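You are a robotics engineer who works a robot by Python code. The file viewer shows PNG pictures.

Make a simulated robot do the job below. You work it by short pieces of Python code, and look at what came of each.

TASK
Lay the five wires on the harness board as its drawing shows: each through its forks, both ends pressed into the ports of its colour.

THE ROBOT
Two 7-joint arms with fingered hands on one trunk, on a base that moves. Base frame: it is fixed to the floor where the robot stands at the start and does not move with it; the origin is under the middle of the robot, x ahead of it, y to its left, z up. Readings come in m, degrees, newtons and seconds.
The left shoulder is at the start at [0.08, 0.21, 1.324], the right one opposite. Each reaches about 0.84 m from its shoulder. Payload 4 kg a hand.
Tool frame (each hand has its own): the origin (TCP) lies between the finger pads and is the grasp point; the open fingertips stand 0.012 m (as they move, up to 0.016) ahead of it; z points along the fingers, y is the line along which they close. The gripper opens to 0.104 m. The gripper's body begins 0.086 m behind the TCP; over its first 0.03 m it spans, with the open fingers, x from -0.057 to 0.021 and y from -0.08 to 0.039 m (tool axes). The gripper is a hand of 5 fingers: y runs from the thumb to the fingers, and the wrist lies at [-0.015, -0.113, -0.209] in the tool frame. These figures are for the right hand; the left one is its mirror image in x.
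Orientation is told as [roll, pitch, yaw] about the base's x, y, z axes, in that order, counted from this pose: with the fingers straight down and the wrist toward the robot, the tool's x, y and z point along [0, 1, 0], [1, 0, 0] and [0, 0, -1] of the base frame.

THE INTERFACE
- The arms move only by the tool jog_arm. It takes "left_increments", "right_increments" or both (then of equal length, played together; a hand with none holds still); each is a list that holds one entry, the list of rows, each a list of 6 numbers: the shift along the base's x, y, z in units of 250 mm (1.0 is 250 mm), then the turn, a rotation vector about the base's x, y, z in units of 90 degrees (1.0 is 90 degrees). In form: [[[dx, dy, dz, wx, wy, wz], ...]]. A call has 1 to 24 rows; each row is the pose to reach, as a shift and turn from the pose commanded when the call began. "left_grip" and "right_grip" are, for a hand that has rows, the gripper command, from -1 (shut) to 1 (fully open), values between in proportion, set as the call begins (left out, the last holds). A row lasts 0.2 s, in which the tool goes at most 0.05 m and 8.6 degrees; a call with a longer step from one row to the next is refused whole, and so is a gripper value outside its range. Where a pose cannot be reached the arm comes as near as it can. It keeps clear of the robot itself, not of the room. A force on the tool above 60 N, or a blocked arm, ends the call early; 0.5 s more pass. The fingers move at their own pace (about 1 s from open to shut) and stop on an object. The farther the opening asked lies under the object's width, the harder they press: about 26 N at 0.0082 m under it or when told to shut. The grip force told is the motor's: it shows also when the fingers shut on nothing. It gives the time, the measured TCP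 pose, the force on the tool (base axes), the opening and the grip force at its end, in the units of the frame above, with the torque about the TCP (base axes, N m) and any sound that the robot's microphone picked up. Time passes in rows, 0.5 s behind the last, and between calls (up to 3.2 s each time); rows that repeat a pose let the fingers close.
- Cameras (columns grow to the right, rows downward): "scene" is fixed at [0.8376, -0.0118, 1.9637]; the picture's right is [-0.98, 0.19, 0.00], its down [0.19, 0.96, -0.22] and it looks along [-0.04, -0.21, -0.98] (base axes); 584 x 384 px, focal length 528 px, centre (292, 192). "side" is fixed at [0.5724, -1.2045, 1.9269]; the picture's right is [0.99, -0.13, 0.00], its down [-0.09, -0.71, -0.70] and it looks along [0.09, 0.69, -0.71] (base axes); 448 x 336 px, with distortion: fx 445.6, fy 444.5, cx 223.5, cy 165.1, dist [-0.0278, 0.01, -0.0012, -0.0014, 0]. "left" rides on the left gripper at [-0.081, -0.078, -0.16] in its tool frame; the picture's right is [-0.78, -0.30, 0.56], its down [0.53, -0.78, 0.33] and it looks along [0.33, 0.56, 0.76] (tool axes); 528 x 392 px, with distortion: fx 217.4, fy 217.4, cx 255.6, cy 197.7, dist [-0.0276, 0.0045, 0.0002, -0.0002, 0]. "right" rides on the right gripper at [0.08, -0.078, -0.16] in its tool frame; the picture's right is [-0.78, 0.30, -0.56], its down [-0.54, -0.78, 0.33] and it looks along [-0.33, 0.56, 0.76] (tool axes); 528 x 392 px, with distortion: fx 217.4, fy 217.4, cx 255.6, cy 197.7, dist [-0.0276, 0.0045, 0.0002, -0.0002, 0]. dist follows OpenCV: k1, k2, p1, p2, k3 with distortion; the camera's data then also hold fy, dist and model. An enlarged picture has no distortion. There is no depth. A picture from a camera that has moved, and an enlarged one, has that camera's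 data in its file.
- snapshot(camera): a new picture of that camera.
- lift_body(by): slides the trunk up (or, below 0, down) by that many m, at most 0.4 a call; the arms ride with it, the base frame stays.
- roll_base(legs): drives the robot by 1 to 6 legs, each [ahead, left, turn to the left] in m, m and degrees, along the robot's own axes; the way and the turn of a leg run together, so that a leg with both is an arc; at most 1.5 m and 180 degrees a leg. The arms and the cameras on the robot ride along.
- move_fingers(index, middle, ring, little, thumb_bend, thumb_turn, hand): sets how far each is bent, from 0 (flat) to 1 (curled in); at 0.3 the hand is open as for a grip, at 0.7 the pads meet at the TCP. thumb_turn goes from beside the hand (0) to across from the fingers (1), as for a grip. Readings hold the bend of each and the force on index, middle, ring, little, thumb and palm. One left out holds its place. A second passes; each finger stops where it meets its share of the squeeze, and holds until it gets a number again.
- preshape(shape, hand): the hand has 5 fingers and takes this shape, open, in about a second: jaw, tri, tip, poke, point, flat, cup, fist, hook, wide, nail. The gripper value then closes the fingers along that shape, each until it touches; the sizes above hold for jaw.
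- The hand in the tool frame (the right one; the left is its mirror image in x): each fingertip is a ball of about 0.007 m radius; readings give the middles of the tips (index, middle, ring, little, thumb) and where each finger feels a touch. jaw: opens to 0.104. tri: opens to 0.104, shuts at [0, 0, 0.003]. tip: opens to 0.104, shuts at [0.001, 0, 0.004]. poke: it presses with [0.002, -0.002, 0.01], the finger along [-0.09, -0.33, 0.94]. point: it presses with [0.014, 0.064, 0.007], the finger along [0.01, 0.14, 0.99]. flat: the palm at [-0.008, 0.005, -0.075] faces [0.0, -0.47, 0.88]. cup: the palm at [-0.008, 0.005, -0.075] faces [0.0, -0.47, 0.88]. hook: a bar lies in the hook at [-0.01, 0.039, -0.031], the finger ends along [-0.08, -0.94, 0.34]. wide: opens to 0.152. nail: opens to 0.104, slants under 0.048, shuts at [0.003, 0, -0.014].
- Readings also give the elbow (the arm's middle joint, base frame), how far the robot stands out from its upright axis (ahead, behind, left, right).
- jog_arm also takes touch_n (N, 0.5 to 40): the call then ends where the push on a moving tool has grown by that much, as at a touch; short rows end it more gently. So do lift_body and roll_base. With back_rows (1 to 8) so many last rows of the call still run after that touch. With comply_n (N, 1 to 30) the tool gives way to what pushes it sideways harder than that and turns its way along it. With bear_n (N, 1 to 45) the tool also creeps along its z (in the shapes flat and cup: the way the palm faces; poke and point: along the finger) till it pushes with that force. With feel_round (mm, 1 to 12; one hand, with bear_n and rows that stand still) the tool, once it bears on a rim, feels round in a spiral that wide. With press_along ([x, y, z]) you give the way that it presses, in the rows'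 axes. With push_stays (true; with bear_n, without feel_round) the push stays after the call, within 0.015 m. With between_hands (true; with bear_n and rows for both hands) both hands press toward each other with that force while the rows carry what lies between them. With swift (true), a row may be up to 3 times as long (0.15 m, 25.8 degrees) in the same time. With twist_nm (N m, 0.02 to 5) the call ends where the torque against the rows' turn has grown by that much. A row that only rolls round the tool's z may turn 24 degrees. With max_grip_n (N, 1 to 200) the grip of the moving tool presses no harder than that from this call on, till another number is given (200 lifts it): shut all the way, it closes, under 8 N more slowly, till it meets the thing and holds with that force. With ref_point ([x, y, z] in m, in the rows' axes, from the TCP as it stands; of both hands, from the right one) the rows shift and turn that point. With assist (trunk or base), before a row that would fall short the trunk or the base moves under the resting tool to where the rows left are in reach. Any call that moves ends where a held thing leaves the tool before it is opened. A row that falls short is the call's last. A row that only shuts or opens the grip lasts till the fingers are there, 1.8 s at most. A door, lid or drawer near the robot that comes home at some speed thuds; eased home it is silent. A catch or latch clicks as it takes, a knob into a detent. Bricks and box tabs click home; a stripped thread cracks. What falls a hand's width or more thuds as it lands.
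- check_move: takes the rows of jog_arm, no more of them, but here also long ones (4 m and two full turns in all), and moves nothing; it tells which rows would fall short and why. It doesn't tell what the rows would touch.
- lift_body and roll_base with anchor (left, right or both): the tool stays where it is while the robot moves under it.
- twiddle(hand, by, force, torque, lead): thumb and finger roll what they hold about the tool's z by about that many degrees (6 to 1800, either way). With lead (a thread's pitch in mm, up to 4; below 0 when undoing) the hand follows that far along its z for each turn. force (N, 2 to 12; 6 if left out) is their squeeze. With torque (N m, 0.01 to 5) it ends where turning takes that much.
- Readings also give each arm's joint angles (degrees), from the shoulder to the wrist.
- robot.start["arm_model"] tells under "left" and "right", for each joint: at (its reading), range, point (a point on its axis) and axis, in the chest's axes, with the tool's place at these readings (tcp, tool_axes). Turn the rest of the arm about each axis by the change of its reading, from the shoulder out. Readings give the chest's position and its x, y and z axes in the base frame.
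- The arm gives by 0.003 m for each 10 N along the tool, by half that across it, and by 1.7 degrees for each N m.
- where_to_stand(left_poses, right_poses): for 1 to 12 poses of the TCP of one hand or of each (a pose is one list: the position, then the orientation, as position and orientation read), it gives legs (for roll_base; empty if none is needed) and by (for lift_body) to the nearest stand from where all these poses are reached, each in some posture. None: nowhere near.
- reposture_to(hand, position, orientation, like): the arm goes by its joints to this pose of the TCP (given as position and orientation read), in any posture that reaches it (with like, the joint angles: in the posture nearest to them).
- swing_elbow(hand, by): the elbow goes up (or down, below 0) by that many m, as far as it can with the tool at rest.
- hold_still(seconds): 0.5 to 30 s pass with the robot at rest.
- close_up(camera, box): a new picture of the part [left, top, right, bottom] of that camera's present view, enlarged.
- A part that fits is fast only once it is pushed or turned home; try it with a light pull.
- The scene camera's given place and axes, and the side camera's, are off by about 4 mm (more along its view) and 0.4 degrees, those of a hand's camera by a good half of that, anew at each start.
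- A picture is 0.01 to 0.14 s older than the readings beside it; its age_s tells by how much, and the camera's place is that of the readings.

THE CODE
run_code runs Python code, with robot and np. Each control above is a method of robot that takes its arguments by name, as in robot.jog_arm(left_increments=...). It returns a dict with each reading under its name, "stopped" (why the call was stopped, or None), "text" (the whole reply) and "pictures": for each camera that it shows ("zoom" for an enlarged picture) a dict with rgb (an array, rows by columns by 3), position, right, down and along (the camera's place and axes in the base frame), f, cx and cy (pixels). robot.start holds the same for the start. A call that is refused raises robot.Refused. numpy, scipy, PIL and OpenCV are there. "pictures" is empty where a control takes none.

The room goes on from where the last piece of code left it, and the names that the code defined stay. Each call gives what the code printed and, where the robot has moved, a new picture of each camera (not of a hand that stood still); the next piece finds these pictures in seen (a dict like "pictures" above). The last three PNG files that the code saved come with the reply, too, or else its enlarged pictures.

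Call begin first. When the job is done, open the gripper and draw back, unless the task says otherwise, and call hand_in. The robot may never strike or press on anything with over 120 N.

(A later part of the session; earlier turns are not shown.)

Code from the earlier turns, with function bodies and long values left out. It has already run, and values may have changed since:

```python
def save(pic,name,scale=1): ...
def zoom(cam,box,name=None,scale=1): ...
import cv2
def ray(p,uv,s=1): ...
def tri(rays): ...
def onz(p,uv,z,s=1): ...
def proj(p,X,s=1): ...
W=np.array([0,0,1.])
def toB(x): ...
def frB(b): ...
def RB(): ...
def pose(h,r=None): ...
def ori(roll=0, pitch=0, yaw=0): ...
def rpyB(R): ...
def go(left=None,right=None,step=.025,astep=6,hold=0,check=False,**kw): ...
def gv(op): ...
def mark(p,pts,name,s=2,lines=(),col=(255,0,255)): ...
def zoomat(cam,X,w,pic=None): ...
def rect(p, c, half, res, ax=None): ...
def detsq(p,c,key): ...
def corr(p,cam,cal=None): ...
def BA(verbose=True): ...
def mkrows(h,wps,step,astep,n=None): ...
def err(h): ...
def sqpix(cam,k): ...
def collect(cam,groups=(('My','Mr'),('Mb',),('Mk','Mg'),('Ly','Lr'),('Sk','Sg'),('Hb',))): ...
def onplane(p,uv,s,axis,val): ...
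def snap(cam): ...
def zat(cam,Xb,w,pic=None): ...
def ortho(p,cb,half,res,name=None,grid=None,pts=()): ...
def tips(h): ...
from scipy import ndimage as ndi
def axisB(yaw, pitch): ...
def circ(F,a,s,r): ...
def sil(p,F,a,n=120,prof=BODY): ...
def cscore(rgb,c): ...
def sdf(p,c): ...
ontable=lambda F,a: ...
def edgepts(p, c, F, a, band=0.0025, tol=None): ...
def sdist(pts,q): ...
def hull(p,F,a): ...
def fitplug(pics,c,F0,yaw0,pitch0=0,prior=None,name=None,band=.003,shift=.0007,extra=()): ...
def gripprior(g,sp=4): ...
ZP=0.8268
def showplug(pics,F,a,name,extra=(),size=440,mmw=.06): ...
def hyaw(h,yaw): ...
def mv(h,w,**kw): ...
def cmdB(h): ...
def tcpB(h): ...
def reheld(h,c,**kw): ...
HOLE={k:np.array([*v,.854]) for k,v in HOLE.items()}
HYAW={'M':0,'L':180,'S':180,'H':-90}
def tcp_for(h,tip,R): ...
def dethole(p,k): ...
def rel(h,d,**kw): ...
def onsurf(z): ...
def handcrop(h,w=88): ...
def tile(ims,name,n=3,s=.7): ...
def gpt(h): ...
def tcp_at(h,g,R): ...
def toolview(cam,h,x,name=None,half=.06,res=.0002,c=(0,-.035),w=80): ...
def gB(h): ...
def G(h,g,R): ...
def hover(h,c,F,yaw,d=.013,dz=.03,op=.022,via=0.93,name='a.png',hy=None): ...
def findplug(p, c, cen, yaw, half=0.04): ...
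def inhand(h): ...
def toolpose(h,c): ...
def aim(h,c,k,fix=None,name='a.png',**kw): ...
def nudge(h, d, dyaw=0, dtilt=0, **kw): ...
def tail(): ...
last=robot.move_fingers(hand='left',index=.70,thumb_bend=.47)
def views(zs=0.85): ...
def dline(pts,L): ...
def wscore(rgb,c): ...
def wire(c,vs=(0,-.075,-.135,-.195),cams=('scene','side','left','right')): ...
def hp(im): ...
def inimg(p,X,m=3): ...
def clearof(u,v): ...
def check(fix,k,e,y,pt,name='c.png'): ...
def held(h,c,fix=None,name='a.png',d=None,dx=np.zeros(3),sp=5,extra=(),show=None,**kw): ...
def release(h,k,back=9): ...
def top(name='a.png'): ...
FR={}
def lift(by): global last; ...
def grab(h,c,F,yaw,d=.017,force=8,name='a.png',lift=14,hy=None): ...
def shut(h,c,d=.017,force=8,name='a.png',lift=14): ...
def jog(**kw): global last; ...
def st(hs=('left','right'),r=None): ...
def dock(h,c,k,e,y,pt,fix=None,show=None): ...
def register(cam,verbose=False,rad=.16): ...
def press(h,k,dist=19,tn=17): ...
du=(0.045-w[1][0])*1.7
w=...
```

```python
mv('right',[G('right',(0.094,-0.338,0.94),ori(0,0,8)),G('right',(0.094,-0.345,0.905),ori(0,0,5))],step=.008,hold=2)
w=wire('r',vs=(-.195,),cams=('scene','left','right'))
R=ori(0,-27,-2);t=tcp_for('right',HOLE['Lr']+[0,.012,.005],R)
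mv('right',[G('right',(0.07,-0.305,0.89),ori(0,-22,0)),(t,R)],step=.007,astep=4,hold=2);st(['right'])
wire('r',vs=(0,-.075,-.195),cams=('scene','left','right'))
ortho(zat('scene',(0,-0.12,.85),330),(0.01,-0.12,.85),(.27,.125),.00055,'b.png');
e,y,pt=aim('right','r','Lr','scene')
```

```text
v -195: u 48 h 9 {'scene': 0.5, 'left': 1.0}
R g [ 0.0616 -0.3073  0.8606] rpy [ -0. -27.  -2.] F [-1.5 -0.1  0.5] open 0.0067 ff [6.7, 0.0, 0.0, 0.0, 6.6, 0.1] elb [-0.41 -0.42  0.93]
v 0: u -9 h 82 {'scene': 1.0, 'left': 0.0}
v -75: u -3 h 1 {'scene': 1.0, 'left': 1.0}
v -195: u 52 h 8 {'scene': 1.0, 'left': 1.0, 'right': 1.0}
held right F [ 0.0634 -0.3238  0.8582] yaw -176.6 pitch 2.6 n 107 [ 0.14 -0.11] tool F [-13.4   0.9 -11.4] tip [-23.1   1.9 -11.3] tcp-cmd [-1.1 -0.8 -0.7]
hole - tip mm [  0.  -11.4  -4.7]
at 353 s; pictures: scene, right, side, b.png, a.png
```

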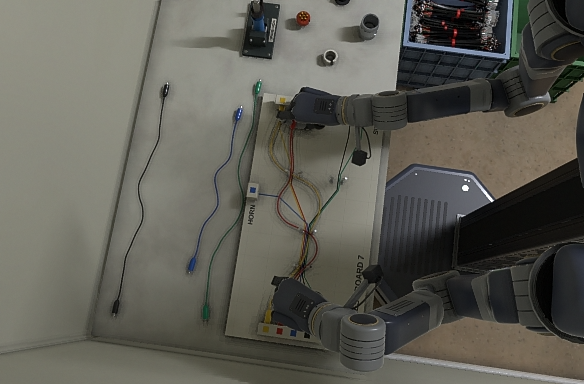

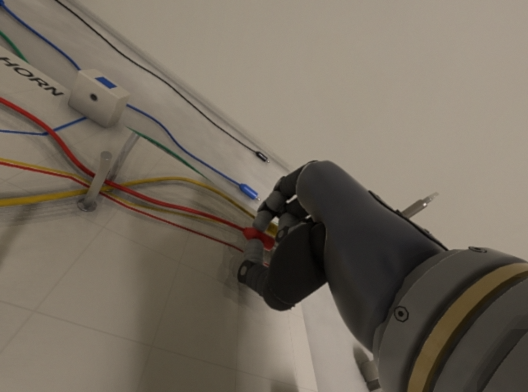

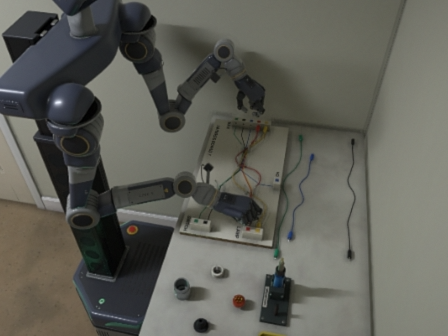

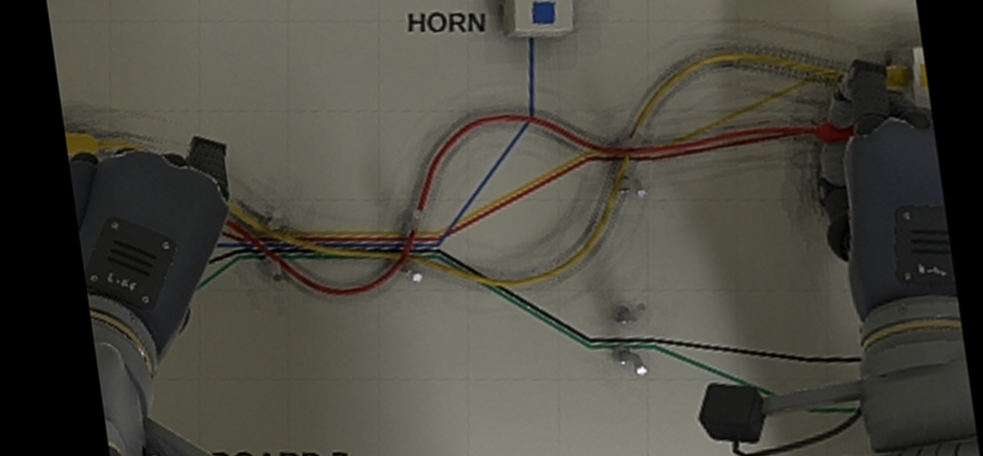

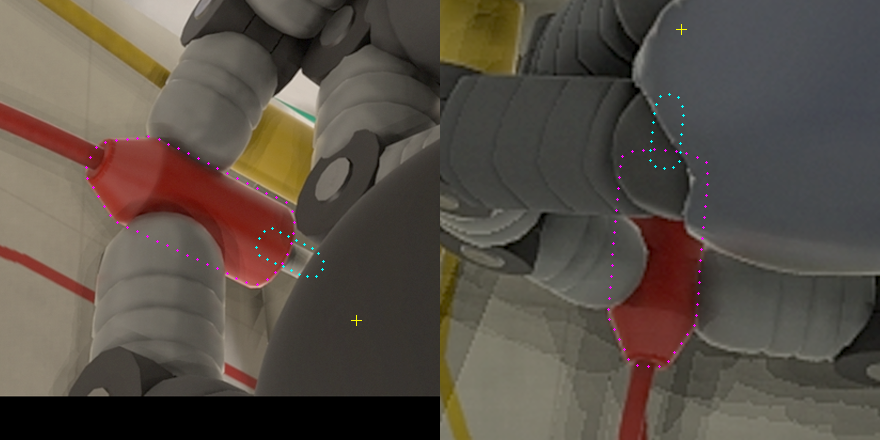

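```python
def dock(h,c,k,e,y,pt,fix=None,show=None):
    a=axisB(HYAW[k[0]],0)
    for it in range(4):
        ax=e@a;lat=e-a*ax;dy=(HYAW[k[0]]-y+180)%360-180
        if np.linalg.norm(lat)<.0008 and ax<.0045: break
        gain=.85 if it==0 else .6
        nudge(h,(lat*gain+a*max(0,ax-.003))*1000,dyaw=np.clip(dy,-5,5)*.7 if it==0 else 0,dtilt=np.clip(-pt,-3,3)*.6 if it==0 else 0,step=.002,astep=1.5,hold=1,touch_n=4)
        if last['stopped']: st([h]);aim(h,c,k,fix,show=show);print('touched early');return
        e,y,pt=aim(h,c,k,fix,name=None)
    ax=e@a;lat=e-a*ax
    if np.linalg.norm(lat)>.0012: print('not aligned');return
    rel(h,(lat*.5+a*(ax+.007))*1000,step=.001,touch_n=3);st([h])
    return aim(h,c,k,fix,show=show)
o=dock('right','r','Lr',e,y,pt,fix='scene')
```

```text
held right F [ 0.0634 -0.3313  0.8532] yaw -182.6 pitch -1.9 n 126 [ 0.13 -0.13] tool F [-12.9  -0.8 -11.1] tip [-22.7  -0.6 -10.8] tcp-cmd [-0.4 -0.4 -1.1]
hole - tip mm [ 1.1 -4.   1.2]
held right F [ 0.0635 -0.3322  0.854 ] yaw 177.5 pitch -2.0 n 124 [ 0.09 -0.12] tool F [-12.8  -0.9 -11.2] tip [-22.6  -0.7 -11. ] tcp-cmd [-0.7 -0.4 -1. ]
hole - tip mm [ 0.9 -3.   0.3]
held right F [ 0.0635 -0.3324  0.854 ] yaw 177.4 pitch -1.9 n 122 [ 0.11 -0.12] tool F [-12.9  -0.9 -11.2] tip [-22.7  -0.7 -10.9] tcp-cmd [-1.4 -0.6 -1.2]
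hole - tip mm [ 1.  -2.8  0.3]
held right F [ 0.0647 -0.3325  0.8545] yaw 178.6 pitch -1.3 n 120 [0.08 0.02] tool F [-13.2  -0.4 -11. ] tip [-22.9   0.  -10.7] tcp-cmd [-1.2 -0.4 -1. ]
hole - tip mm [-0.5 -2.7 -0.2]
R g [ 0.0641 -0.3211  0.8568] rpy [  1. -27.  -5.] F [-0.1  1.  -0.9] open 0.0068 ff [7.0, 0.1, 0.0, 0.0, 6.8, 0.1] elb [-0.41 -0.42  0.93]
{'stopped': 'stopped in row 9 (right hand): the force'}
held right F [ 0.0648 -0.3378  0.8543] yaw 179.7 pitch -2.3 n 123 [ 0.22 -0.16] tool F [-12.8  -0.2 -10.5] tip [-22.6   0.3 -10. ] tcp-cmd [-0.2 -0.9  1.3]
hole - tip mm [-0.8  2.6  0.1]
at 359 s; pictures: scene, right, side, a.png
```

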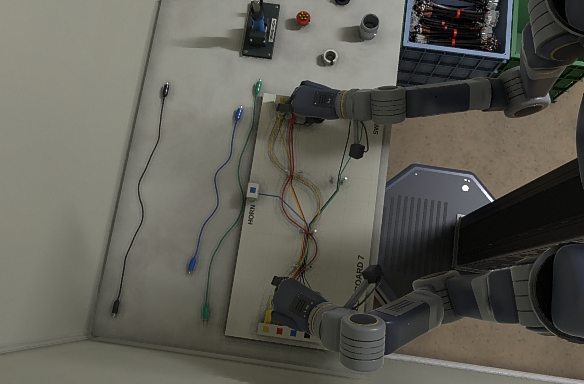

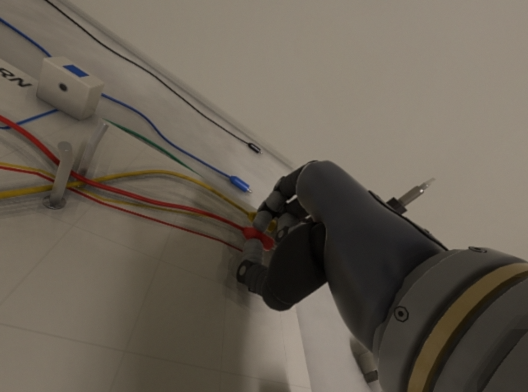

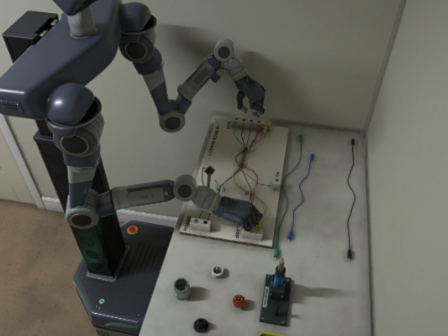

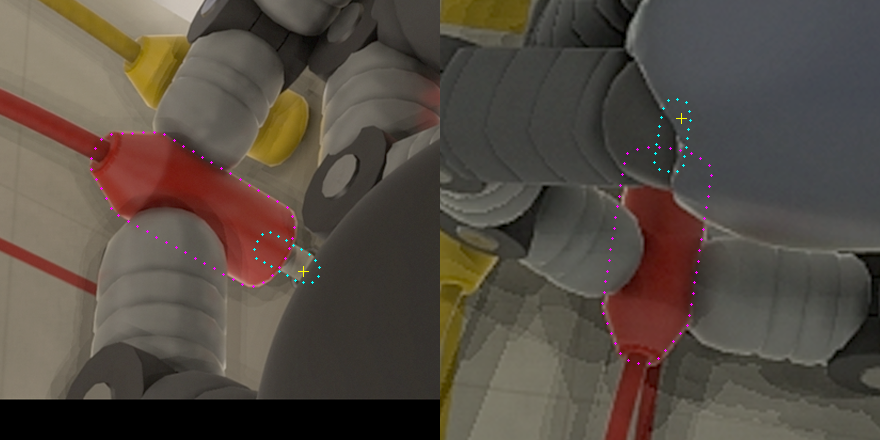

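```python
s=press('right','Lr')
e,y,pt=aim('right','r','Lr','scene',name='b.png')
if s=='snap':
    release('right','Lr',back=11)
    go(left=G('left',(-0.05,0.08,1.0),ori()),right=G('right',(-0.02,-0.38,1.0),ori()),hold=1)
    top()
```

```text
R g [ 0.063  -0.327   0.8586] rpy [  2. -27.  -5.] F [ 1.3  7.4 -1.1] open 0.0057 ff [18.3, 0.1, 0.0, 0.0, 16.5, 0.0] elb [-0.41 -0.42  0.93]
{'stopped': 'stopped in row 19 (right hand): the forc'}
held right F [ 0.0647 -0.3411  0.8548] yaw 180.6 pitch -5.4 n 114 [ 0.14 -0.18] tool F [-10.   -0.5 -10.2] tip [-19.7  -0.1  -9.2] tcp-cmd [ 0.7 -1.1  0.4]
hole - tip mm [-0.8  5.8  0.1]
at 364 s; pictures: scene, right, side, b.png
```

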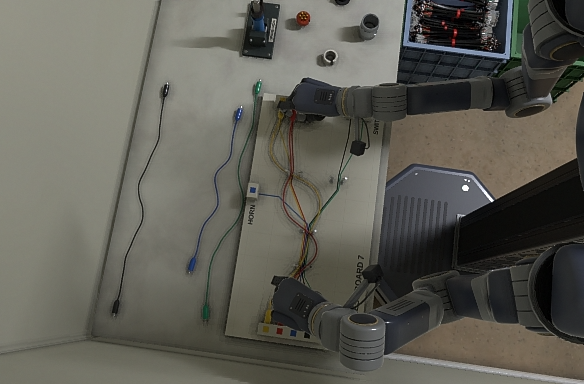

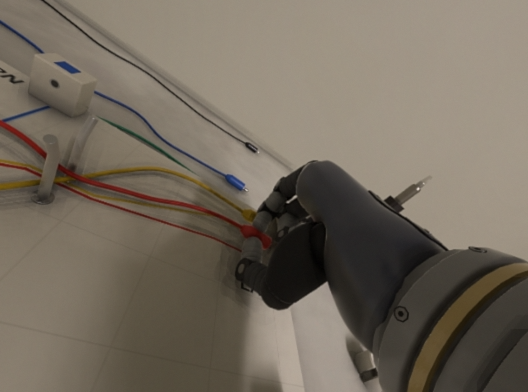

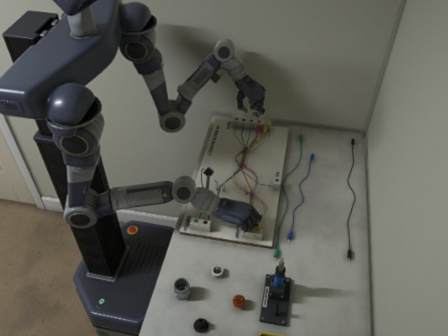

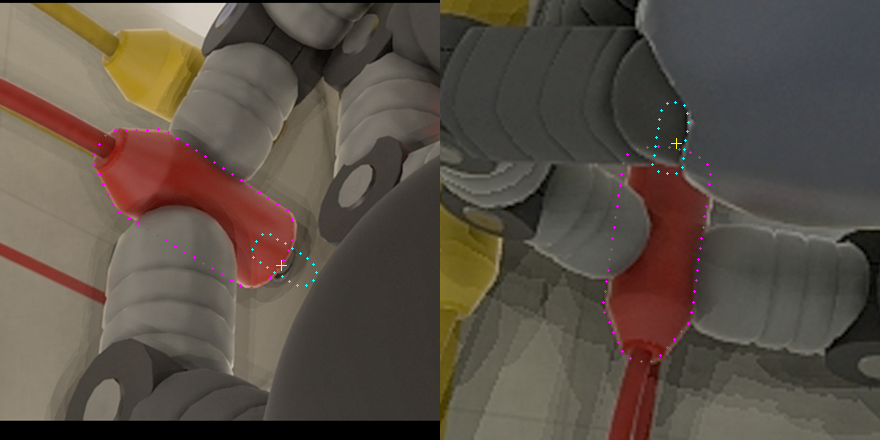

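```python
rel('right',(-.3,2,-2),step=.001,hold=1);st(['right'])
e,y,pt=aim('right','r','Lr','scene',name=None)
rel('right',(0,-15,0),step=.001,touch_n=16);st(['right']);s=last.get('heard')
e,y,pt=aim('right','r','Lr','scene',name='b.png')
```

```text
R g [ 0.0642 -0.327   0.8564] rpy [  2. -27.  -5.] F [0.6 4.6 1.7] open 0.0057 ff [17.9, 0.0, 0.0, 0.0, 17.2, 0.0] elb [-0.41 -0.42  0.93]
held right F [ 0.0647 -0.3412  0.8541] yaw -179.4 pitch -1.8 n 115 [ 0.11 -0.14] tool F [-10.7   0.1 -11. ] tip [-20.5   0.8 -10.5] tcp-cmd [ 0.9 -2.4  0.8]
hole - tip mm [-0.8  5.9  0.2]
R g [ 0.064  -0.3326  0.8588] rpy [  2. -27.  -4.] F [ 2.8 17.5 -0.2] open 0.0057 ff [19.9, 0.0, 0.0, 0.1, 17.3, 0.1] elb [-0.42 -0.42  0.93]
{'heard': 'snap'}
held right F [ 0.0647 -0.345   0.8543] yaw -180.1 pitch -3.4 n 117 [ 0.1  -0.04] tool F [ -8.6  -0.4 -10.8] tip [-18.3  -0.  -10.2] tcp-cmd [1.1 6.6 1.4]
hole - tip mm [-0.7  9.7  0.2]
at 368 s; pictures: scene, right, side, b.png
```

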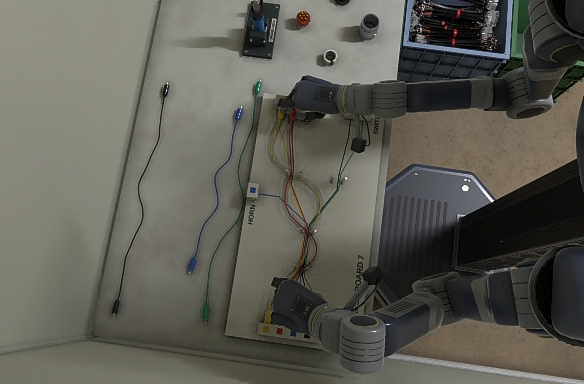

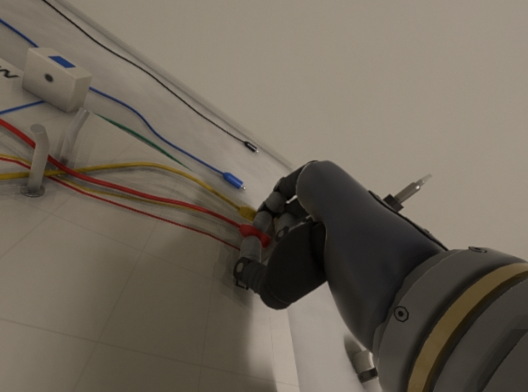

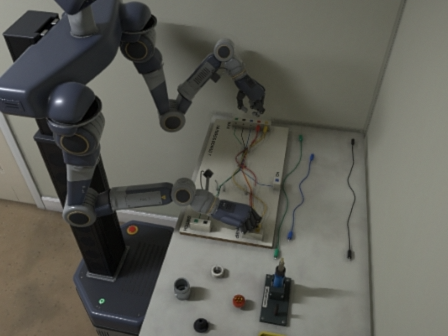

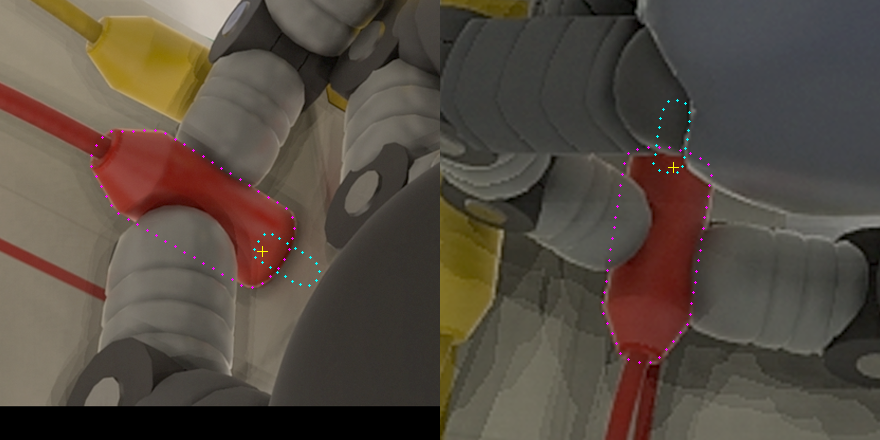

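```python
release('right','Lr',back=11)
go(left=G('left',(-0.05,0.08,1.0),ori()),right=G('right',(-0.02,-0.38,1.0),ori()),hold=1)
top()
for h,c,cen,yw in[('left','b',(.234,.027,ZP),0),('right','b',(.19,-.322,ZP),180)]:
    FR[h]=findplug(zat('scene',cen,98),c,cen,yw);print(FR[h])
```

```text
axial -4.2
axial -2.0
axial 2.7
R g [ 0.063  -0.3303  0.8586] rpy [  2. -27.  -5.] F [-2.1  1.9  5. ] open 0.0195 ff [0.1, 5.1, 0.0, 0.0, 0.0, 0.0] elb [-0.41 -0.42  0.93]
R g [ 0.0567 -0.3281  0.9034] rpy [  2. -27.  -5.] F [0.  0.2 0.3] open 0.0185 ff [0.0, 0.0, 0.1, 0.0, 0.1, 0.0] elb [-0.41 -0.42  0.93]
(array([0.236 , 0.0388, 0.8268]), np.float64(-8.0), np.float64(0.0), 84, array([], dtype=float64))
(array([ 0.1882, -0.3361,  0.8268]), np.float64(173.7), np.float64(-0.0), 69, array([], dtype=float64))
at 379 s; pictures: scene, right, left, side, a.png
```

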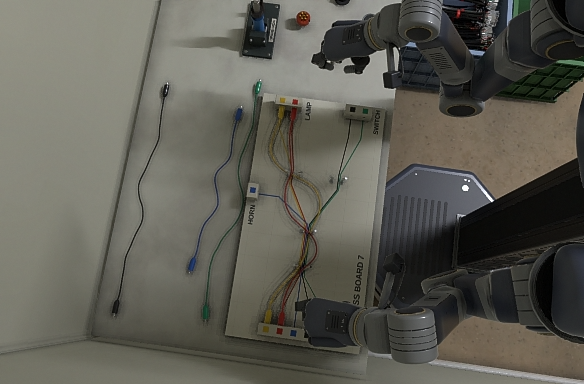

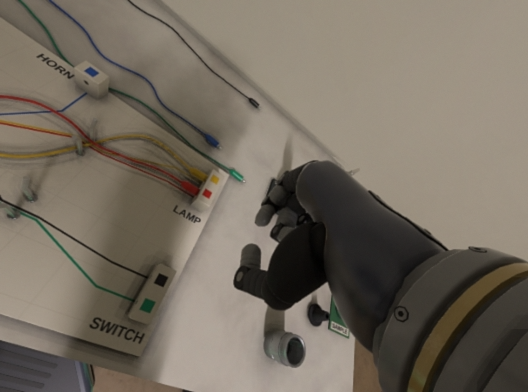

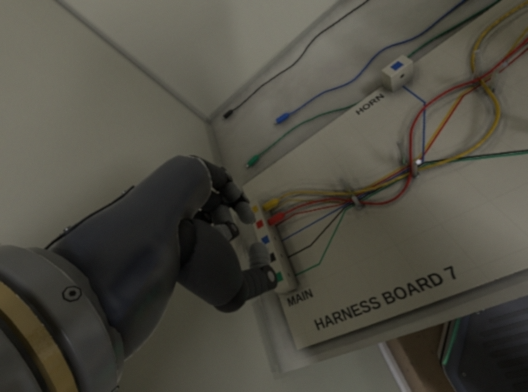

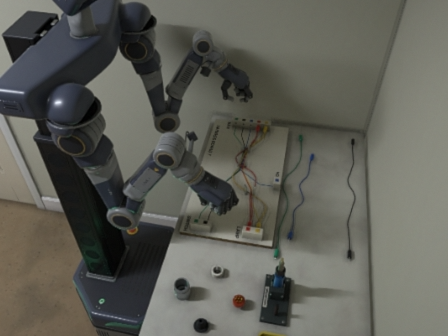

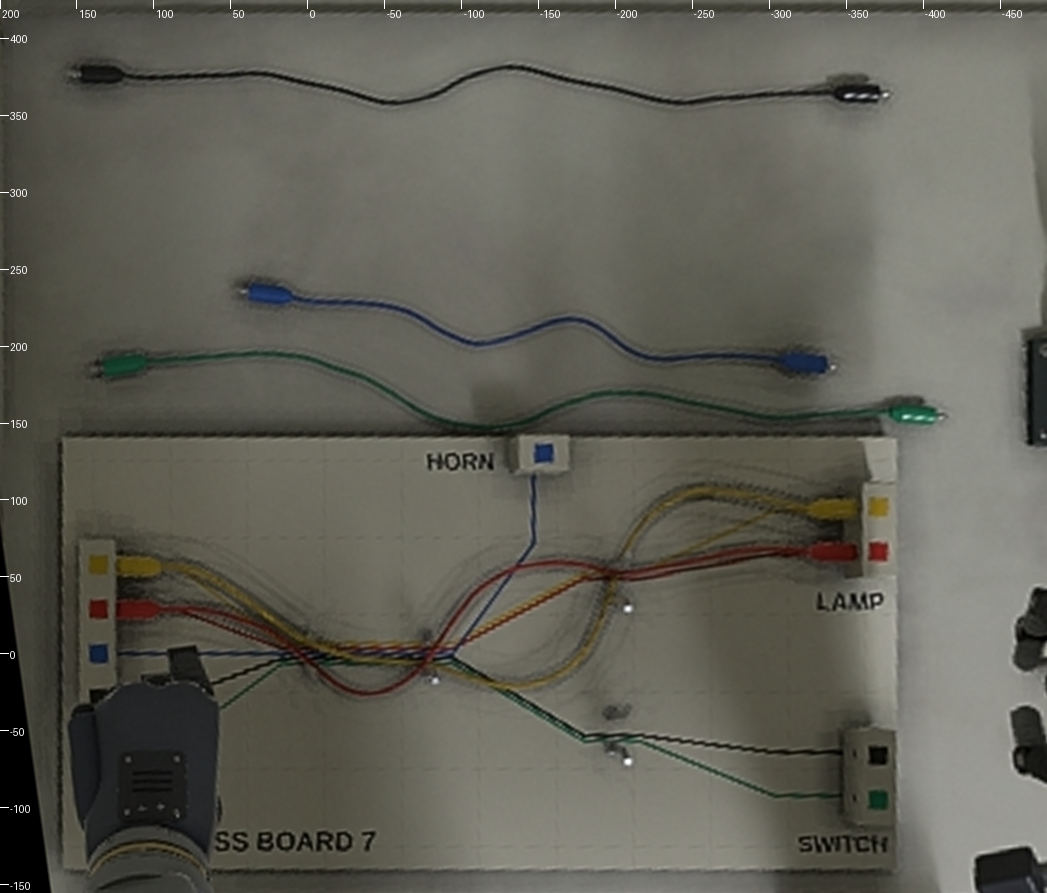

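```python
o=hover('left','b',FR['left'][0],FR['left'][1],d=.017,via=.92,dz=.035,name=None)
ok=grab('left','b',(o[0]+FR['left'][0])/2,-8,name='b.png')
if ok:
    mv('left',[G('left',(0.27,0.02,0.90),ori(0,0,-10)),G('left',(0.29,0.07,0.91),ori(0,0,-10))],step=.008,hold=2);st(['left'])
    top()
```

```text
L g [0.233  0.0241 0.8583] rpy [ 0. -0. -8.] F [-0.8 -0.2 -0.1] open 0.0219 ff [0.1, 0.0, 0.1, 0.0, 0.0, 0.0] elb [-0.17  0.02  0.98]
(array([0.2328, 0.0388, 0.8268]), np.float64(-6.5), np.float64(0.0), 67, array([], dtype=float64))
L g [0.2329 0.0219 0.8272] rpy [ 0. -0. -8.] F [ 0.5 -0.2  1.4] open 0.0219 ff [1.1, 0.1, 0.1, 0.0, 0.0, 0.0] elb [-0.17  0.02  0.98]
{'stopped': 'stopped in row 10 (left hand): the force'}
tips above plug centre mm 0.4
offset tool mm [1.1 1.8 1. ] dyaw -0.2 n 79
offset tool mm [-0.  -0.8  1. ] dyaw 1.2 n 85
L g [0.2336 0.0215 0.8382] rpy [ 0. -0. -8.] F [-0.3 -0.5  0.3] open 0.0074 ff [6.1, 0.0, 0.0, 0.0, 6.2, 0.0] elb [-0.17  0.02  0.98]
[[-0.0033, 0.006, -0.0137], None, None, None, [-0.0021, -0.0062, -0.0151]]
held left F [0.2372 0.0386 0.8374] yaw -10.1 pitch -0.6 n 80 [] tool F [ 13.3  -0.4 -12.9] tip [ 23.1  -0.  -12.8] tcp-cmd [ 0.5  0.9 -1.5]
L g [0.2877 0.0723 0.9078] rpy [ -0.  -0. -10.] F [-0.2 -0.5 -0.6] open 0.0071 ff [6.5, 0.1, 0.0, 0.0, 6.6, 0.0] elb [-0.11  0.05  1.05]
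at 397 s; pictures: scene, left, side, b.png, a.png
```

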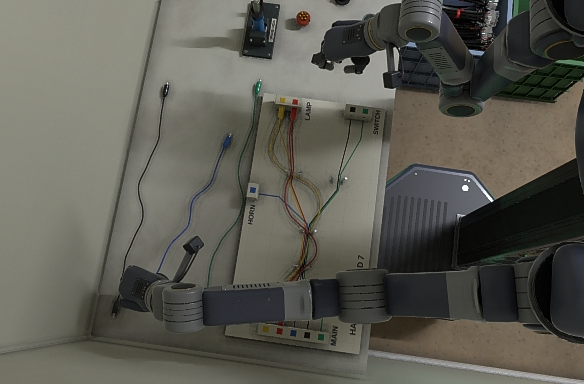

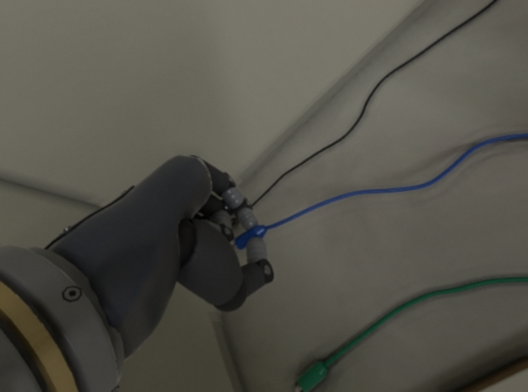

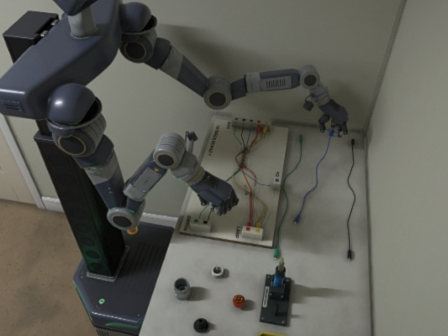

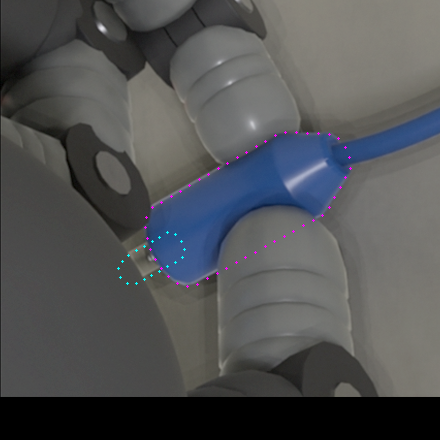

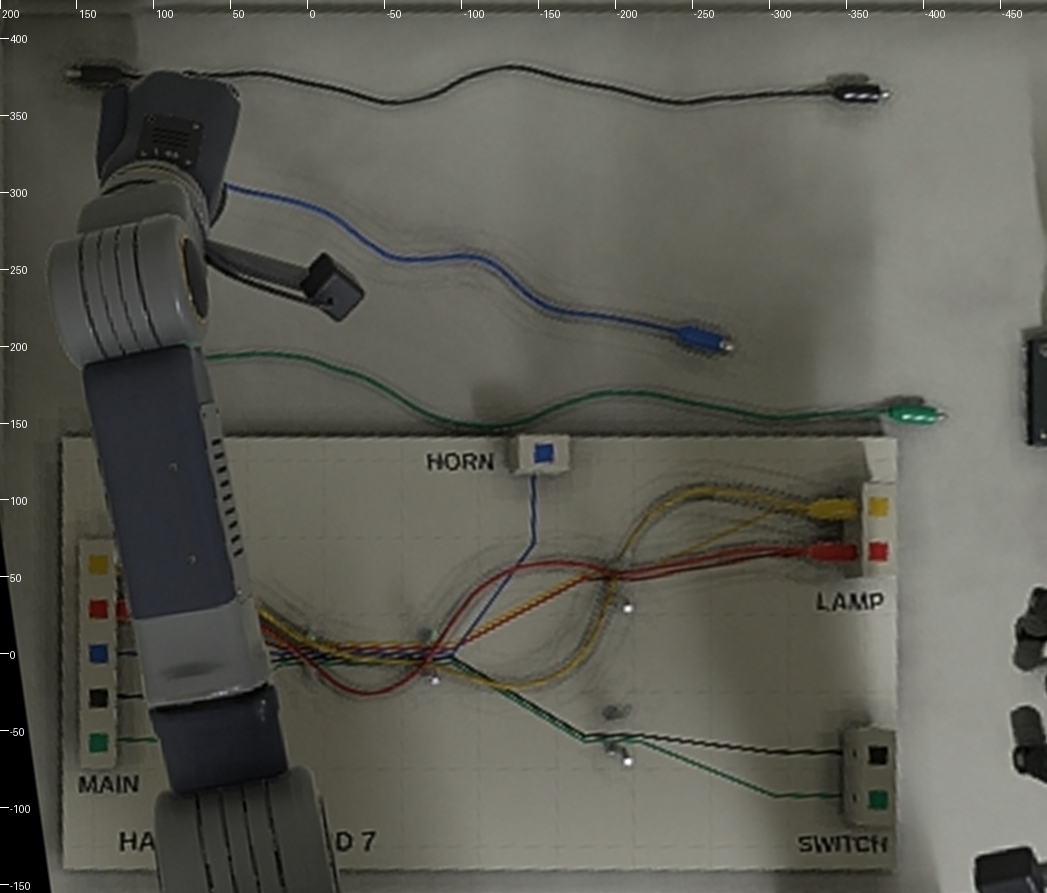

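```python
F=findplug(zat('scene',(.204,-.257,ZP),98),'b',(.204,-.257,ZP),170);print(F)
o=hover('right','b',F[0],F[1],d=.017,via=.93,dz=.035,name=None)
ok=grab('right','b',(o[0]+F[0])/2,(o[1]+F[1])/2,name='c.png')
if ok:
    go(left=G('left',(0.25,0.085,0.97),ori()),right=G('right',(0.21,-0.25,0.97),ori()),step=.015,hold=1)
    go(left=G('left',(0.0,0.085,0.97),ori()),right=G('right',(0.0,-0.255,0.97),ori()),step=.015,hold=2)
    go(left=G('left',(0.0,0.082,0.93),ori()),right=G('right',(0.0,-0.258,0.94),ori()),step=.012,hold=3);st()
    wire('b',vs=(0,-.075,-.195))
    ortho(zat('scene',(0,-0.12,.89),330),(0.01,-0.12,.89),(.27,.125),.00055,'a.png')
```

```text
(array([ 0.2021, -0.2677,  0.8268]), np.float64(164.9), np.float64(-0.0), 85, array([], dtype=float64))
R g [ 0.2081 -0.2564  0.8596] rpy [ -0.  -0. -16.] F [1.  1.1 0.5] open 0.0206 ff [0.1, 0.0, 0.0, 0.0, 0.0, 0.0] elb [-0.18 -0.35  0.98]
(array([ 0.2017, -0.2686,  0.8268]), np.float64(164.7), np.float64(0.0), 78, array([], dtype=float64))
R g [ 0.2064 -0.2531  0.8278] rpy [ -0.  -0. -16.] F [-0.3  0.2 -0.3] open 0.0229 ff [0.1, 0.1, 0.0, 0.0, 0.1, 0.0] elb [-0.19 -0.35  0.98]
{'stopped': 'stopped in row 9 (right hand): the force'}
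tips above plug centre mm 1.0
offset tool mm [0.5 1.1 0.9] dyaw -0.4 n 92
R g [ 0.2041 -0.2514  0.84  ] rpy [ -0.   0. -16.] F [ 0.3  0.5 -0.4] open 0.0065 ff [6.6, 0.1, 0.0, 0.0, 6.7, 0.0] elb [-0.19 -0.35  0.98]
[[0.003, 0.0045, -0.0134], None, None, None, [0.0032, -0.0068, -0.0161]]
held right F [ 0.202  -0.2665  0.8385] yaw 165.7 pitch 1.3 n 83 [] tool F [-11.8  -0.6 -11.6] tip [-21.5  -0.4 -11.8] tcp-cmd [-0.3  0.8 -1.7]
L g [-0.0015  0.0834  0.9283] rpy [ 0.  0. -0.] F [0.4 0.3 0.5] open 0.007 ff [6.1, 0.0, 0.0, 0.0, 6.4, 0.0] elb [-0.32  0.01  0.93]
R g [ 0.0011 -0.2584  0.9377] rpy [ 0.  0. -0.] F [-0.1  0.6 -0.8] open 0.0068 ff [6.2, 0.1, 0.0, 0.1, 6.1, 0.0] elb [-0.3  -0.39  0.93]
v 0: u 0 h 72 {'scene': 0.5, 'side': 1.0, 'left': 1.0}
v -75: u -5 h 61 {'scene': 1.0, 'side': 1.0, 'left': 1.0, 'right': 1.0}
v -195: u -6 h 87 {'scene': 1.0, 'side': 0.0, 'right': 1.0}
at 418 s; pictures: scene, right, left, side, c.png, a.png
```

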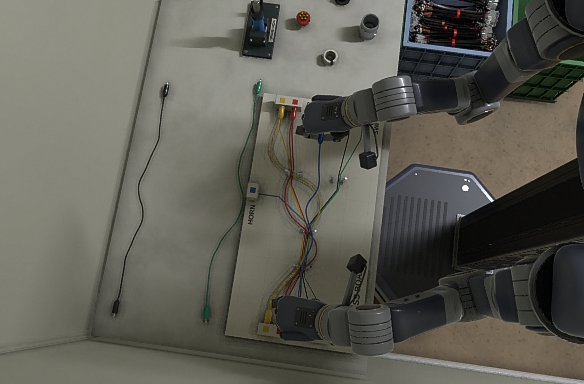

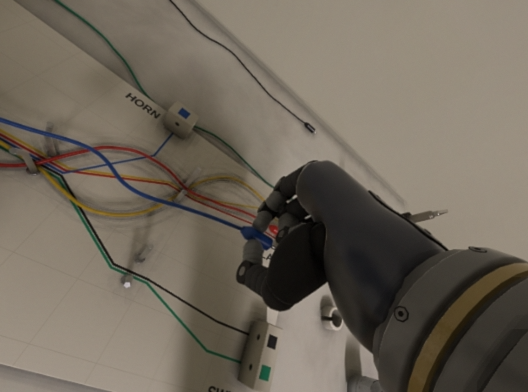

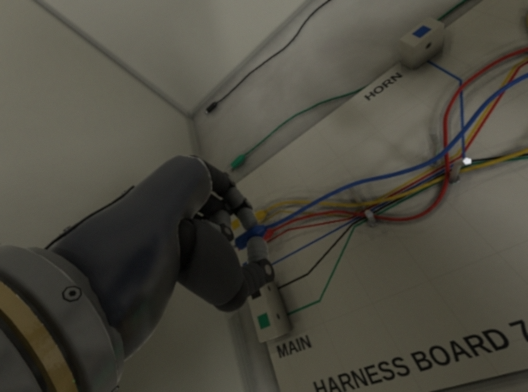

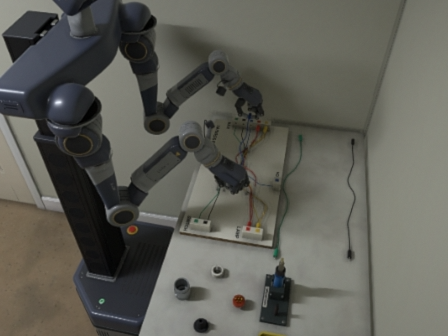

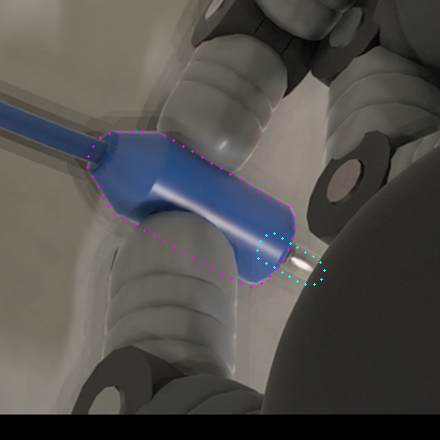

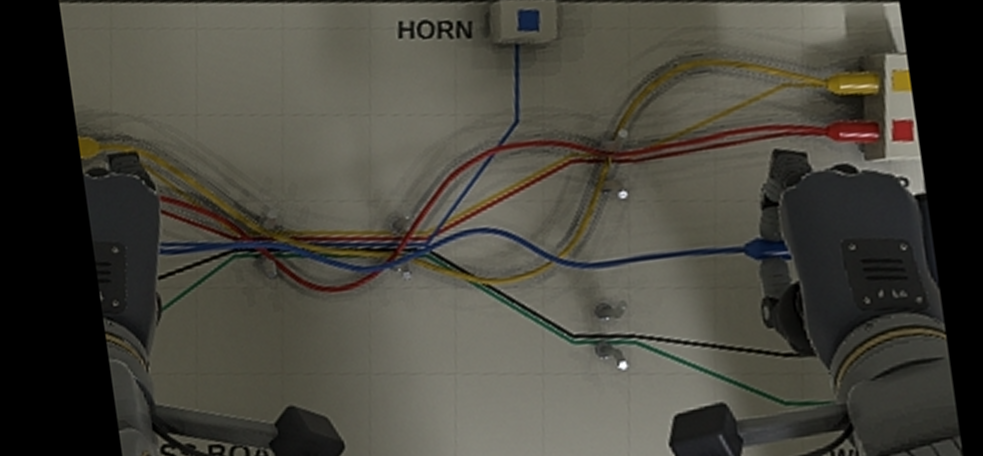

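```python
go(left=G('left',(0.002,0.08,0.90),ori(0,-10,0)),right=G('right',(0.008,-0.26,0.92),ori()),step=.008,hold=1)
go(left=G('left',(0.002,0.08,0.866),ori(0,-27,0)),right=G('right',(0.008,-0.258,0.895),ori()),step=.008,astep=4,hold=2)
R=ori(0,-27,2);t=tcp_for('left',HOLE['Mb']+[0,-.012,.004],R)
go(left=(t,R),right=G('right',(0.008,-0.242,0.895),ori()),step=.005,hold=2);st()
wire('b',vs=(0,-.075))
e,y,pt=aim('left','b','Mb',None,show='side')
ortho(zat('scene',(0,-0.12,.85),330),(0.01,-0.12,.85),(.27,.125),.00055,'b.png');
```

```text
L g [-0.0017  0.0877  0.8585] rpy [ -0. -27.   2.] F [-0.8  0.2 -0.2] open 0.007 ff [6.7, 0.1, 0.1, 0.0, 6.7, 0.0] elb [-0.47 -0.01  0.95]
R g [ 0.0086 -0.2411  0.8925] rpy [ 0.  0. -0.] F [ 0.4  0.7 -0.4] open 0.007 ff [6.8, 0.0, 0.0, 0.1, 6.7, 0.0] elb [-0.32 -0.4   0.93]
v 0: u -4 h 7 {'scene': 1.0, 'side': 1.0, 'left': 0.0}
v -75: u 1 h 6 {'scene': 0.5, 'side': 0.5, 'left': 1.0, 'right': 1.0}
held left F [-0.0017  0.1026  0.861 ] yaw 1.6 pitch 11.8 n 30 [] tool F [ 12.7   1.  -16.4] tip [ 22.3   2.  -18.1] tcp-cmd [-1.4  0.1 -0.7]
hole - tip mm [ 2.  12.8 -9. ]
at 422 s; pictures: scene, right, left, side, a.png, b.png
```

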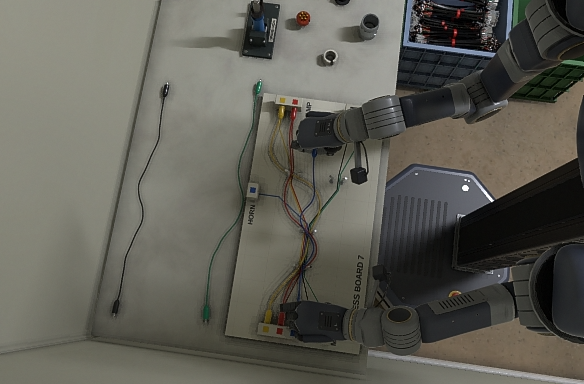

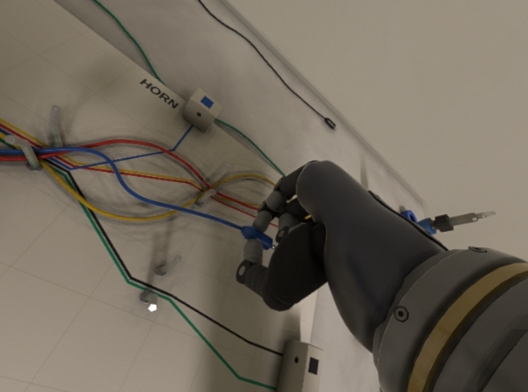

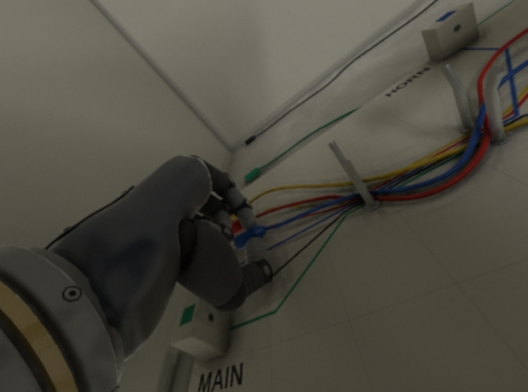

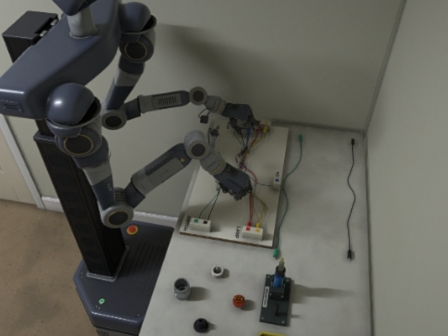

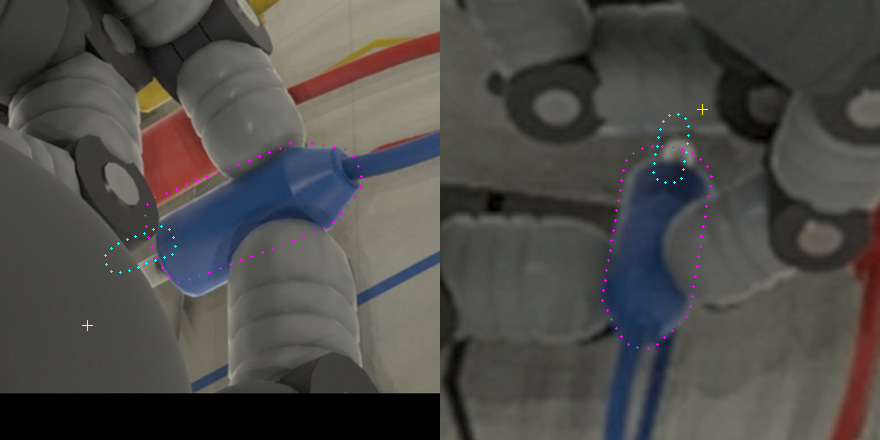

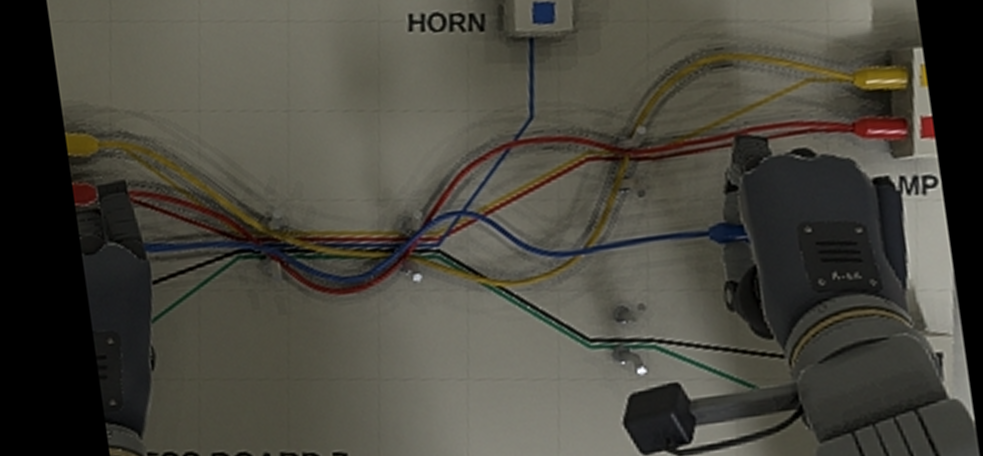

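```python
def escore(p,c):
    f=cv2.GaussianBlur(np.asarray(p['rgb']).astype(np.float32),(0,0),.7);R_,G_,B_=f[...,0],f[...,1],f[...,2];S=f.sum(2)+20
    if c=='k': return -np.log(S)/4
    return np.clip({'y':(np.minimum(R_,G_)-B_)/S,'r':(R_-G_)/S,'g':(G_-R_)/S,'b':(B_-R_)/S}[c],-.04,None)
def edgepts(p,c,F,a,band=.0025,tol=None):
    sc=escore(p,c)
    q=sil(p,F,a,140);t=np.roll(q,-1,0)-np.roll(q,1,0);t/=np.linalg.norm(t,axis=1)[:,None];n=np.stack([t[:,1],-t[:,0]],1)
    if ((q-q.mean(0))*n).sum()<0:n=-n
    pxm=p['f']/((frB(F)-p['position'])@p['along']);ss=np.arange(-band*pxm,band*pxm,.25);out=[]
    for qi,ni in zip(q,n):
        X=qi+ss[:,None]*ni;v=ndi.map_coordinates(sc,[X[:,1],X[:,0]],order=1,mode='nearest')
        g=v[:-12]-v[12:];k=np.argmax(g)
        if g[k]>(.05 if c!='k' else .04) and 0<k<len(g)-1:
            w=np.clip(g[max(0,k-8):k+9]-g[k]*.5,0,None);kk=(w*np.arange(max(0,k-8),max(0,k-8)+len(w))).sum()/w.sum()
            out.append(qi+(ss[0]+(kk+6)*.25)*ni)
    return np.array(out)
e,y,pt=aim('left','b','Mb',None,show='side',d=.0165)
```

```text
held left F [-0.0016  0.1031  0.857 ] yaw -1.1 pitch 0.5 n 82 [] tool F [ 13.2  -0.7 -12.8] tip [ 23.   -0.2 -12.6] tcp-cmd [-1.4  0.1 -0.7]
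hole - tip mm [ 1.5 12.1 -3.1]
at 422 s; pictures: a.png
```

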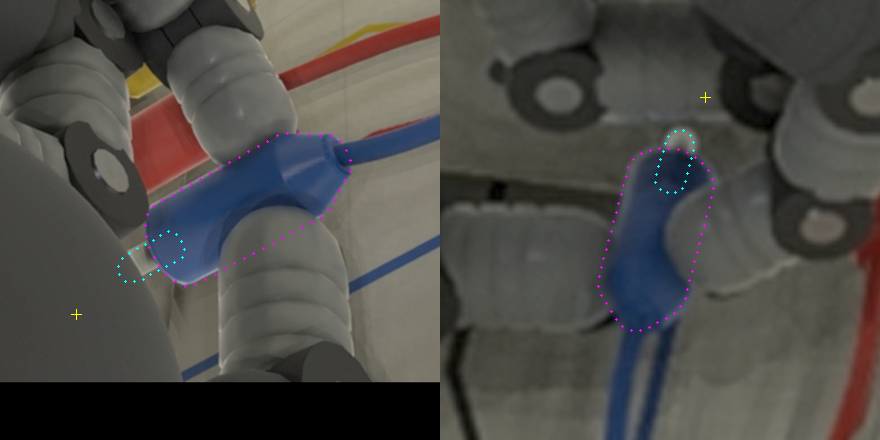

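```python
def seat(h,c,k,o,fix=None,show=None):
    a=axisB(HYAW[k[0]],0)
    if o is None or -(o[0]@a)<.0014: print('pin not in');return False
    s=press(h,k);e,y,pt=aim(h,c,k,fix,show=show,name='b.png')
    if s!='snap' and -(e@a)>.003:
        side=np.cross(W,a);dy=(y-HYAW[k[0]]+180)%360-180
        rel(h,-a*2+W*np.clip(pt*.35,-2,2)+side*np.clip(dy*.3,-1.5,1.5),step=.001,hold=1)
        rel(h,a*15,step=.001,touch_n=16);st([h]);s=last.get('heard');e,y,pt=aim(h,c,k,fix,show=show,name='b.png')
    return s=='snap'
o=dock('left','b','Mb',e,y,pt,show='side')
ok=seat('left','b','Mb',o,show='side');print(ok)
```

```text
held left F [-0.0006  0.1122  0.8544] yaw -0.4 pitch 0.9 n 84 [] tool F [ 13.2  -0.7 -12.9] tip [ 23.   -0.2 -12.8] tcp-cmd [-1.7  0.1 -0.8]
hole - tip mm [ 0.6  3.  -0.6]
held left F [0.0002 0.1126 0.8548] yaw -0.6 pitch 0.9 n 82 [] tool F [ 13.2  -0.7 -12.9] tip [ 23.   -0.2 -12.8] tcp-cmd [-1.2  0.5 -0.2]
hole - tip mm [-0.3  2.6 -0.9]
held left F [0.0002 0.1128 0.8539] yaw -0.3 pitch 0.9 n 82 [] tool F [ 13.2  -0.7 -12.9] tip [ 22.9  -0.2 -12.9] tcp-cmd [-1.1  0.8 -0.4]
hole - tip mm [-0.2  2.4 -0.1]
L g [-0.0001  0.1026  0.8555] rpy [ -0. -27.   3.] F [ 0.9 -0.7  0. ] open 0.0071 ff [8.1, 0.1, 0.0, 0.0, 6.8, 0.1] elb [-0.46 -0.01  0.95]
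{'stopped': 'stopped in row 9 (left hand): the force '}
held left F [-0.0002  0.117   0.8538] yaw -0.1 pitch 1.6 n 79 [] tool F [ 12.3  -0.6 -13.2] tip [ 22.1  -0.  -13.2] tcp-cmd [ 0.1 -0.8 -0.5]
hole - tip mm [ 0.2 -1.8 -0.1]
LAG left [0.0068 0.1249 0.8428] [0.0076 0.1148 0.8434]
L g [0.0007 0.1115 0.8561] rpy [ -0. -27.   3.] F [ -0.9 -14.3   1.7] open 0.0064 ff [18.5, 0.0, 0.1, 0.1, 17.9, 0.0] elb [-0.46 -0.01  0.94]
{'heard': 'snap'}
held left F [0.0004 0.1248 0.8539] yaw 0.7 pitch -0.5 n 81 [] tool F [ 10.7  -0.7 -12.9] tip [ 20.5  -0.5 -12.8] tcp-cmd [  0.6 -10.5  -0.1]
hole - tip mm [-0.3 -9.6  0.2]
True
at 433 s; pictures: scene, left, side, a.png, b.png
```

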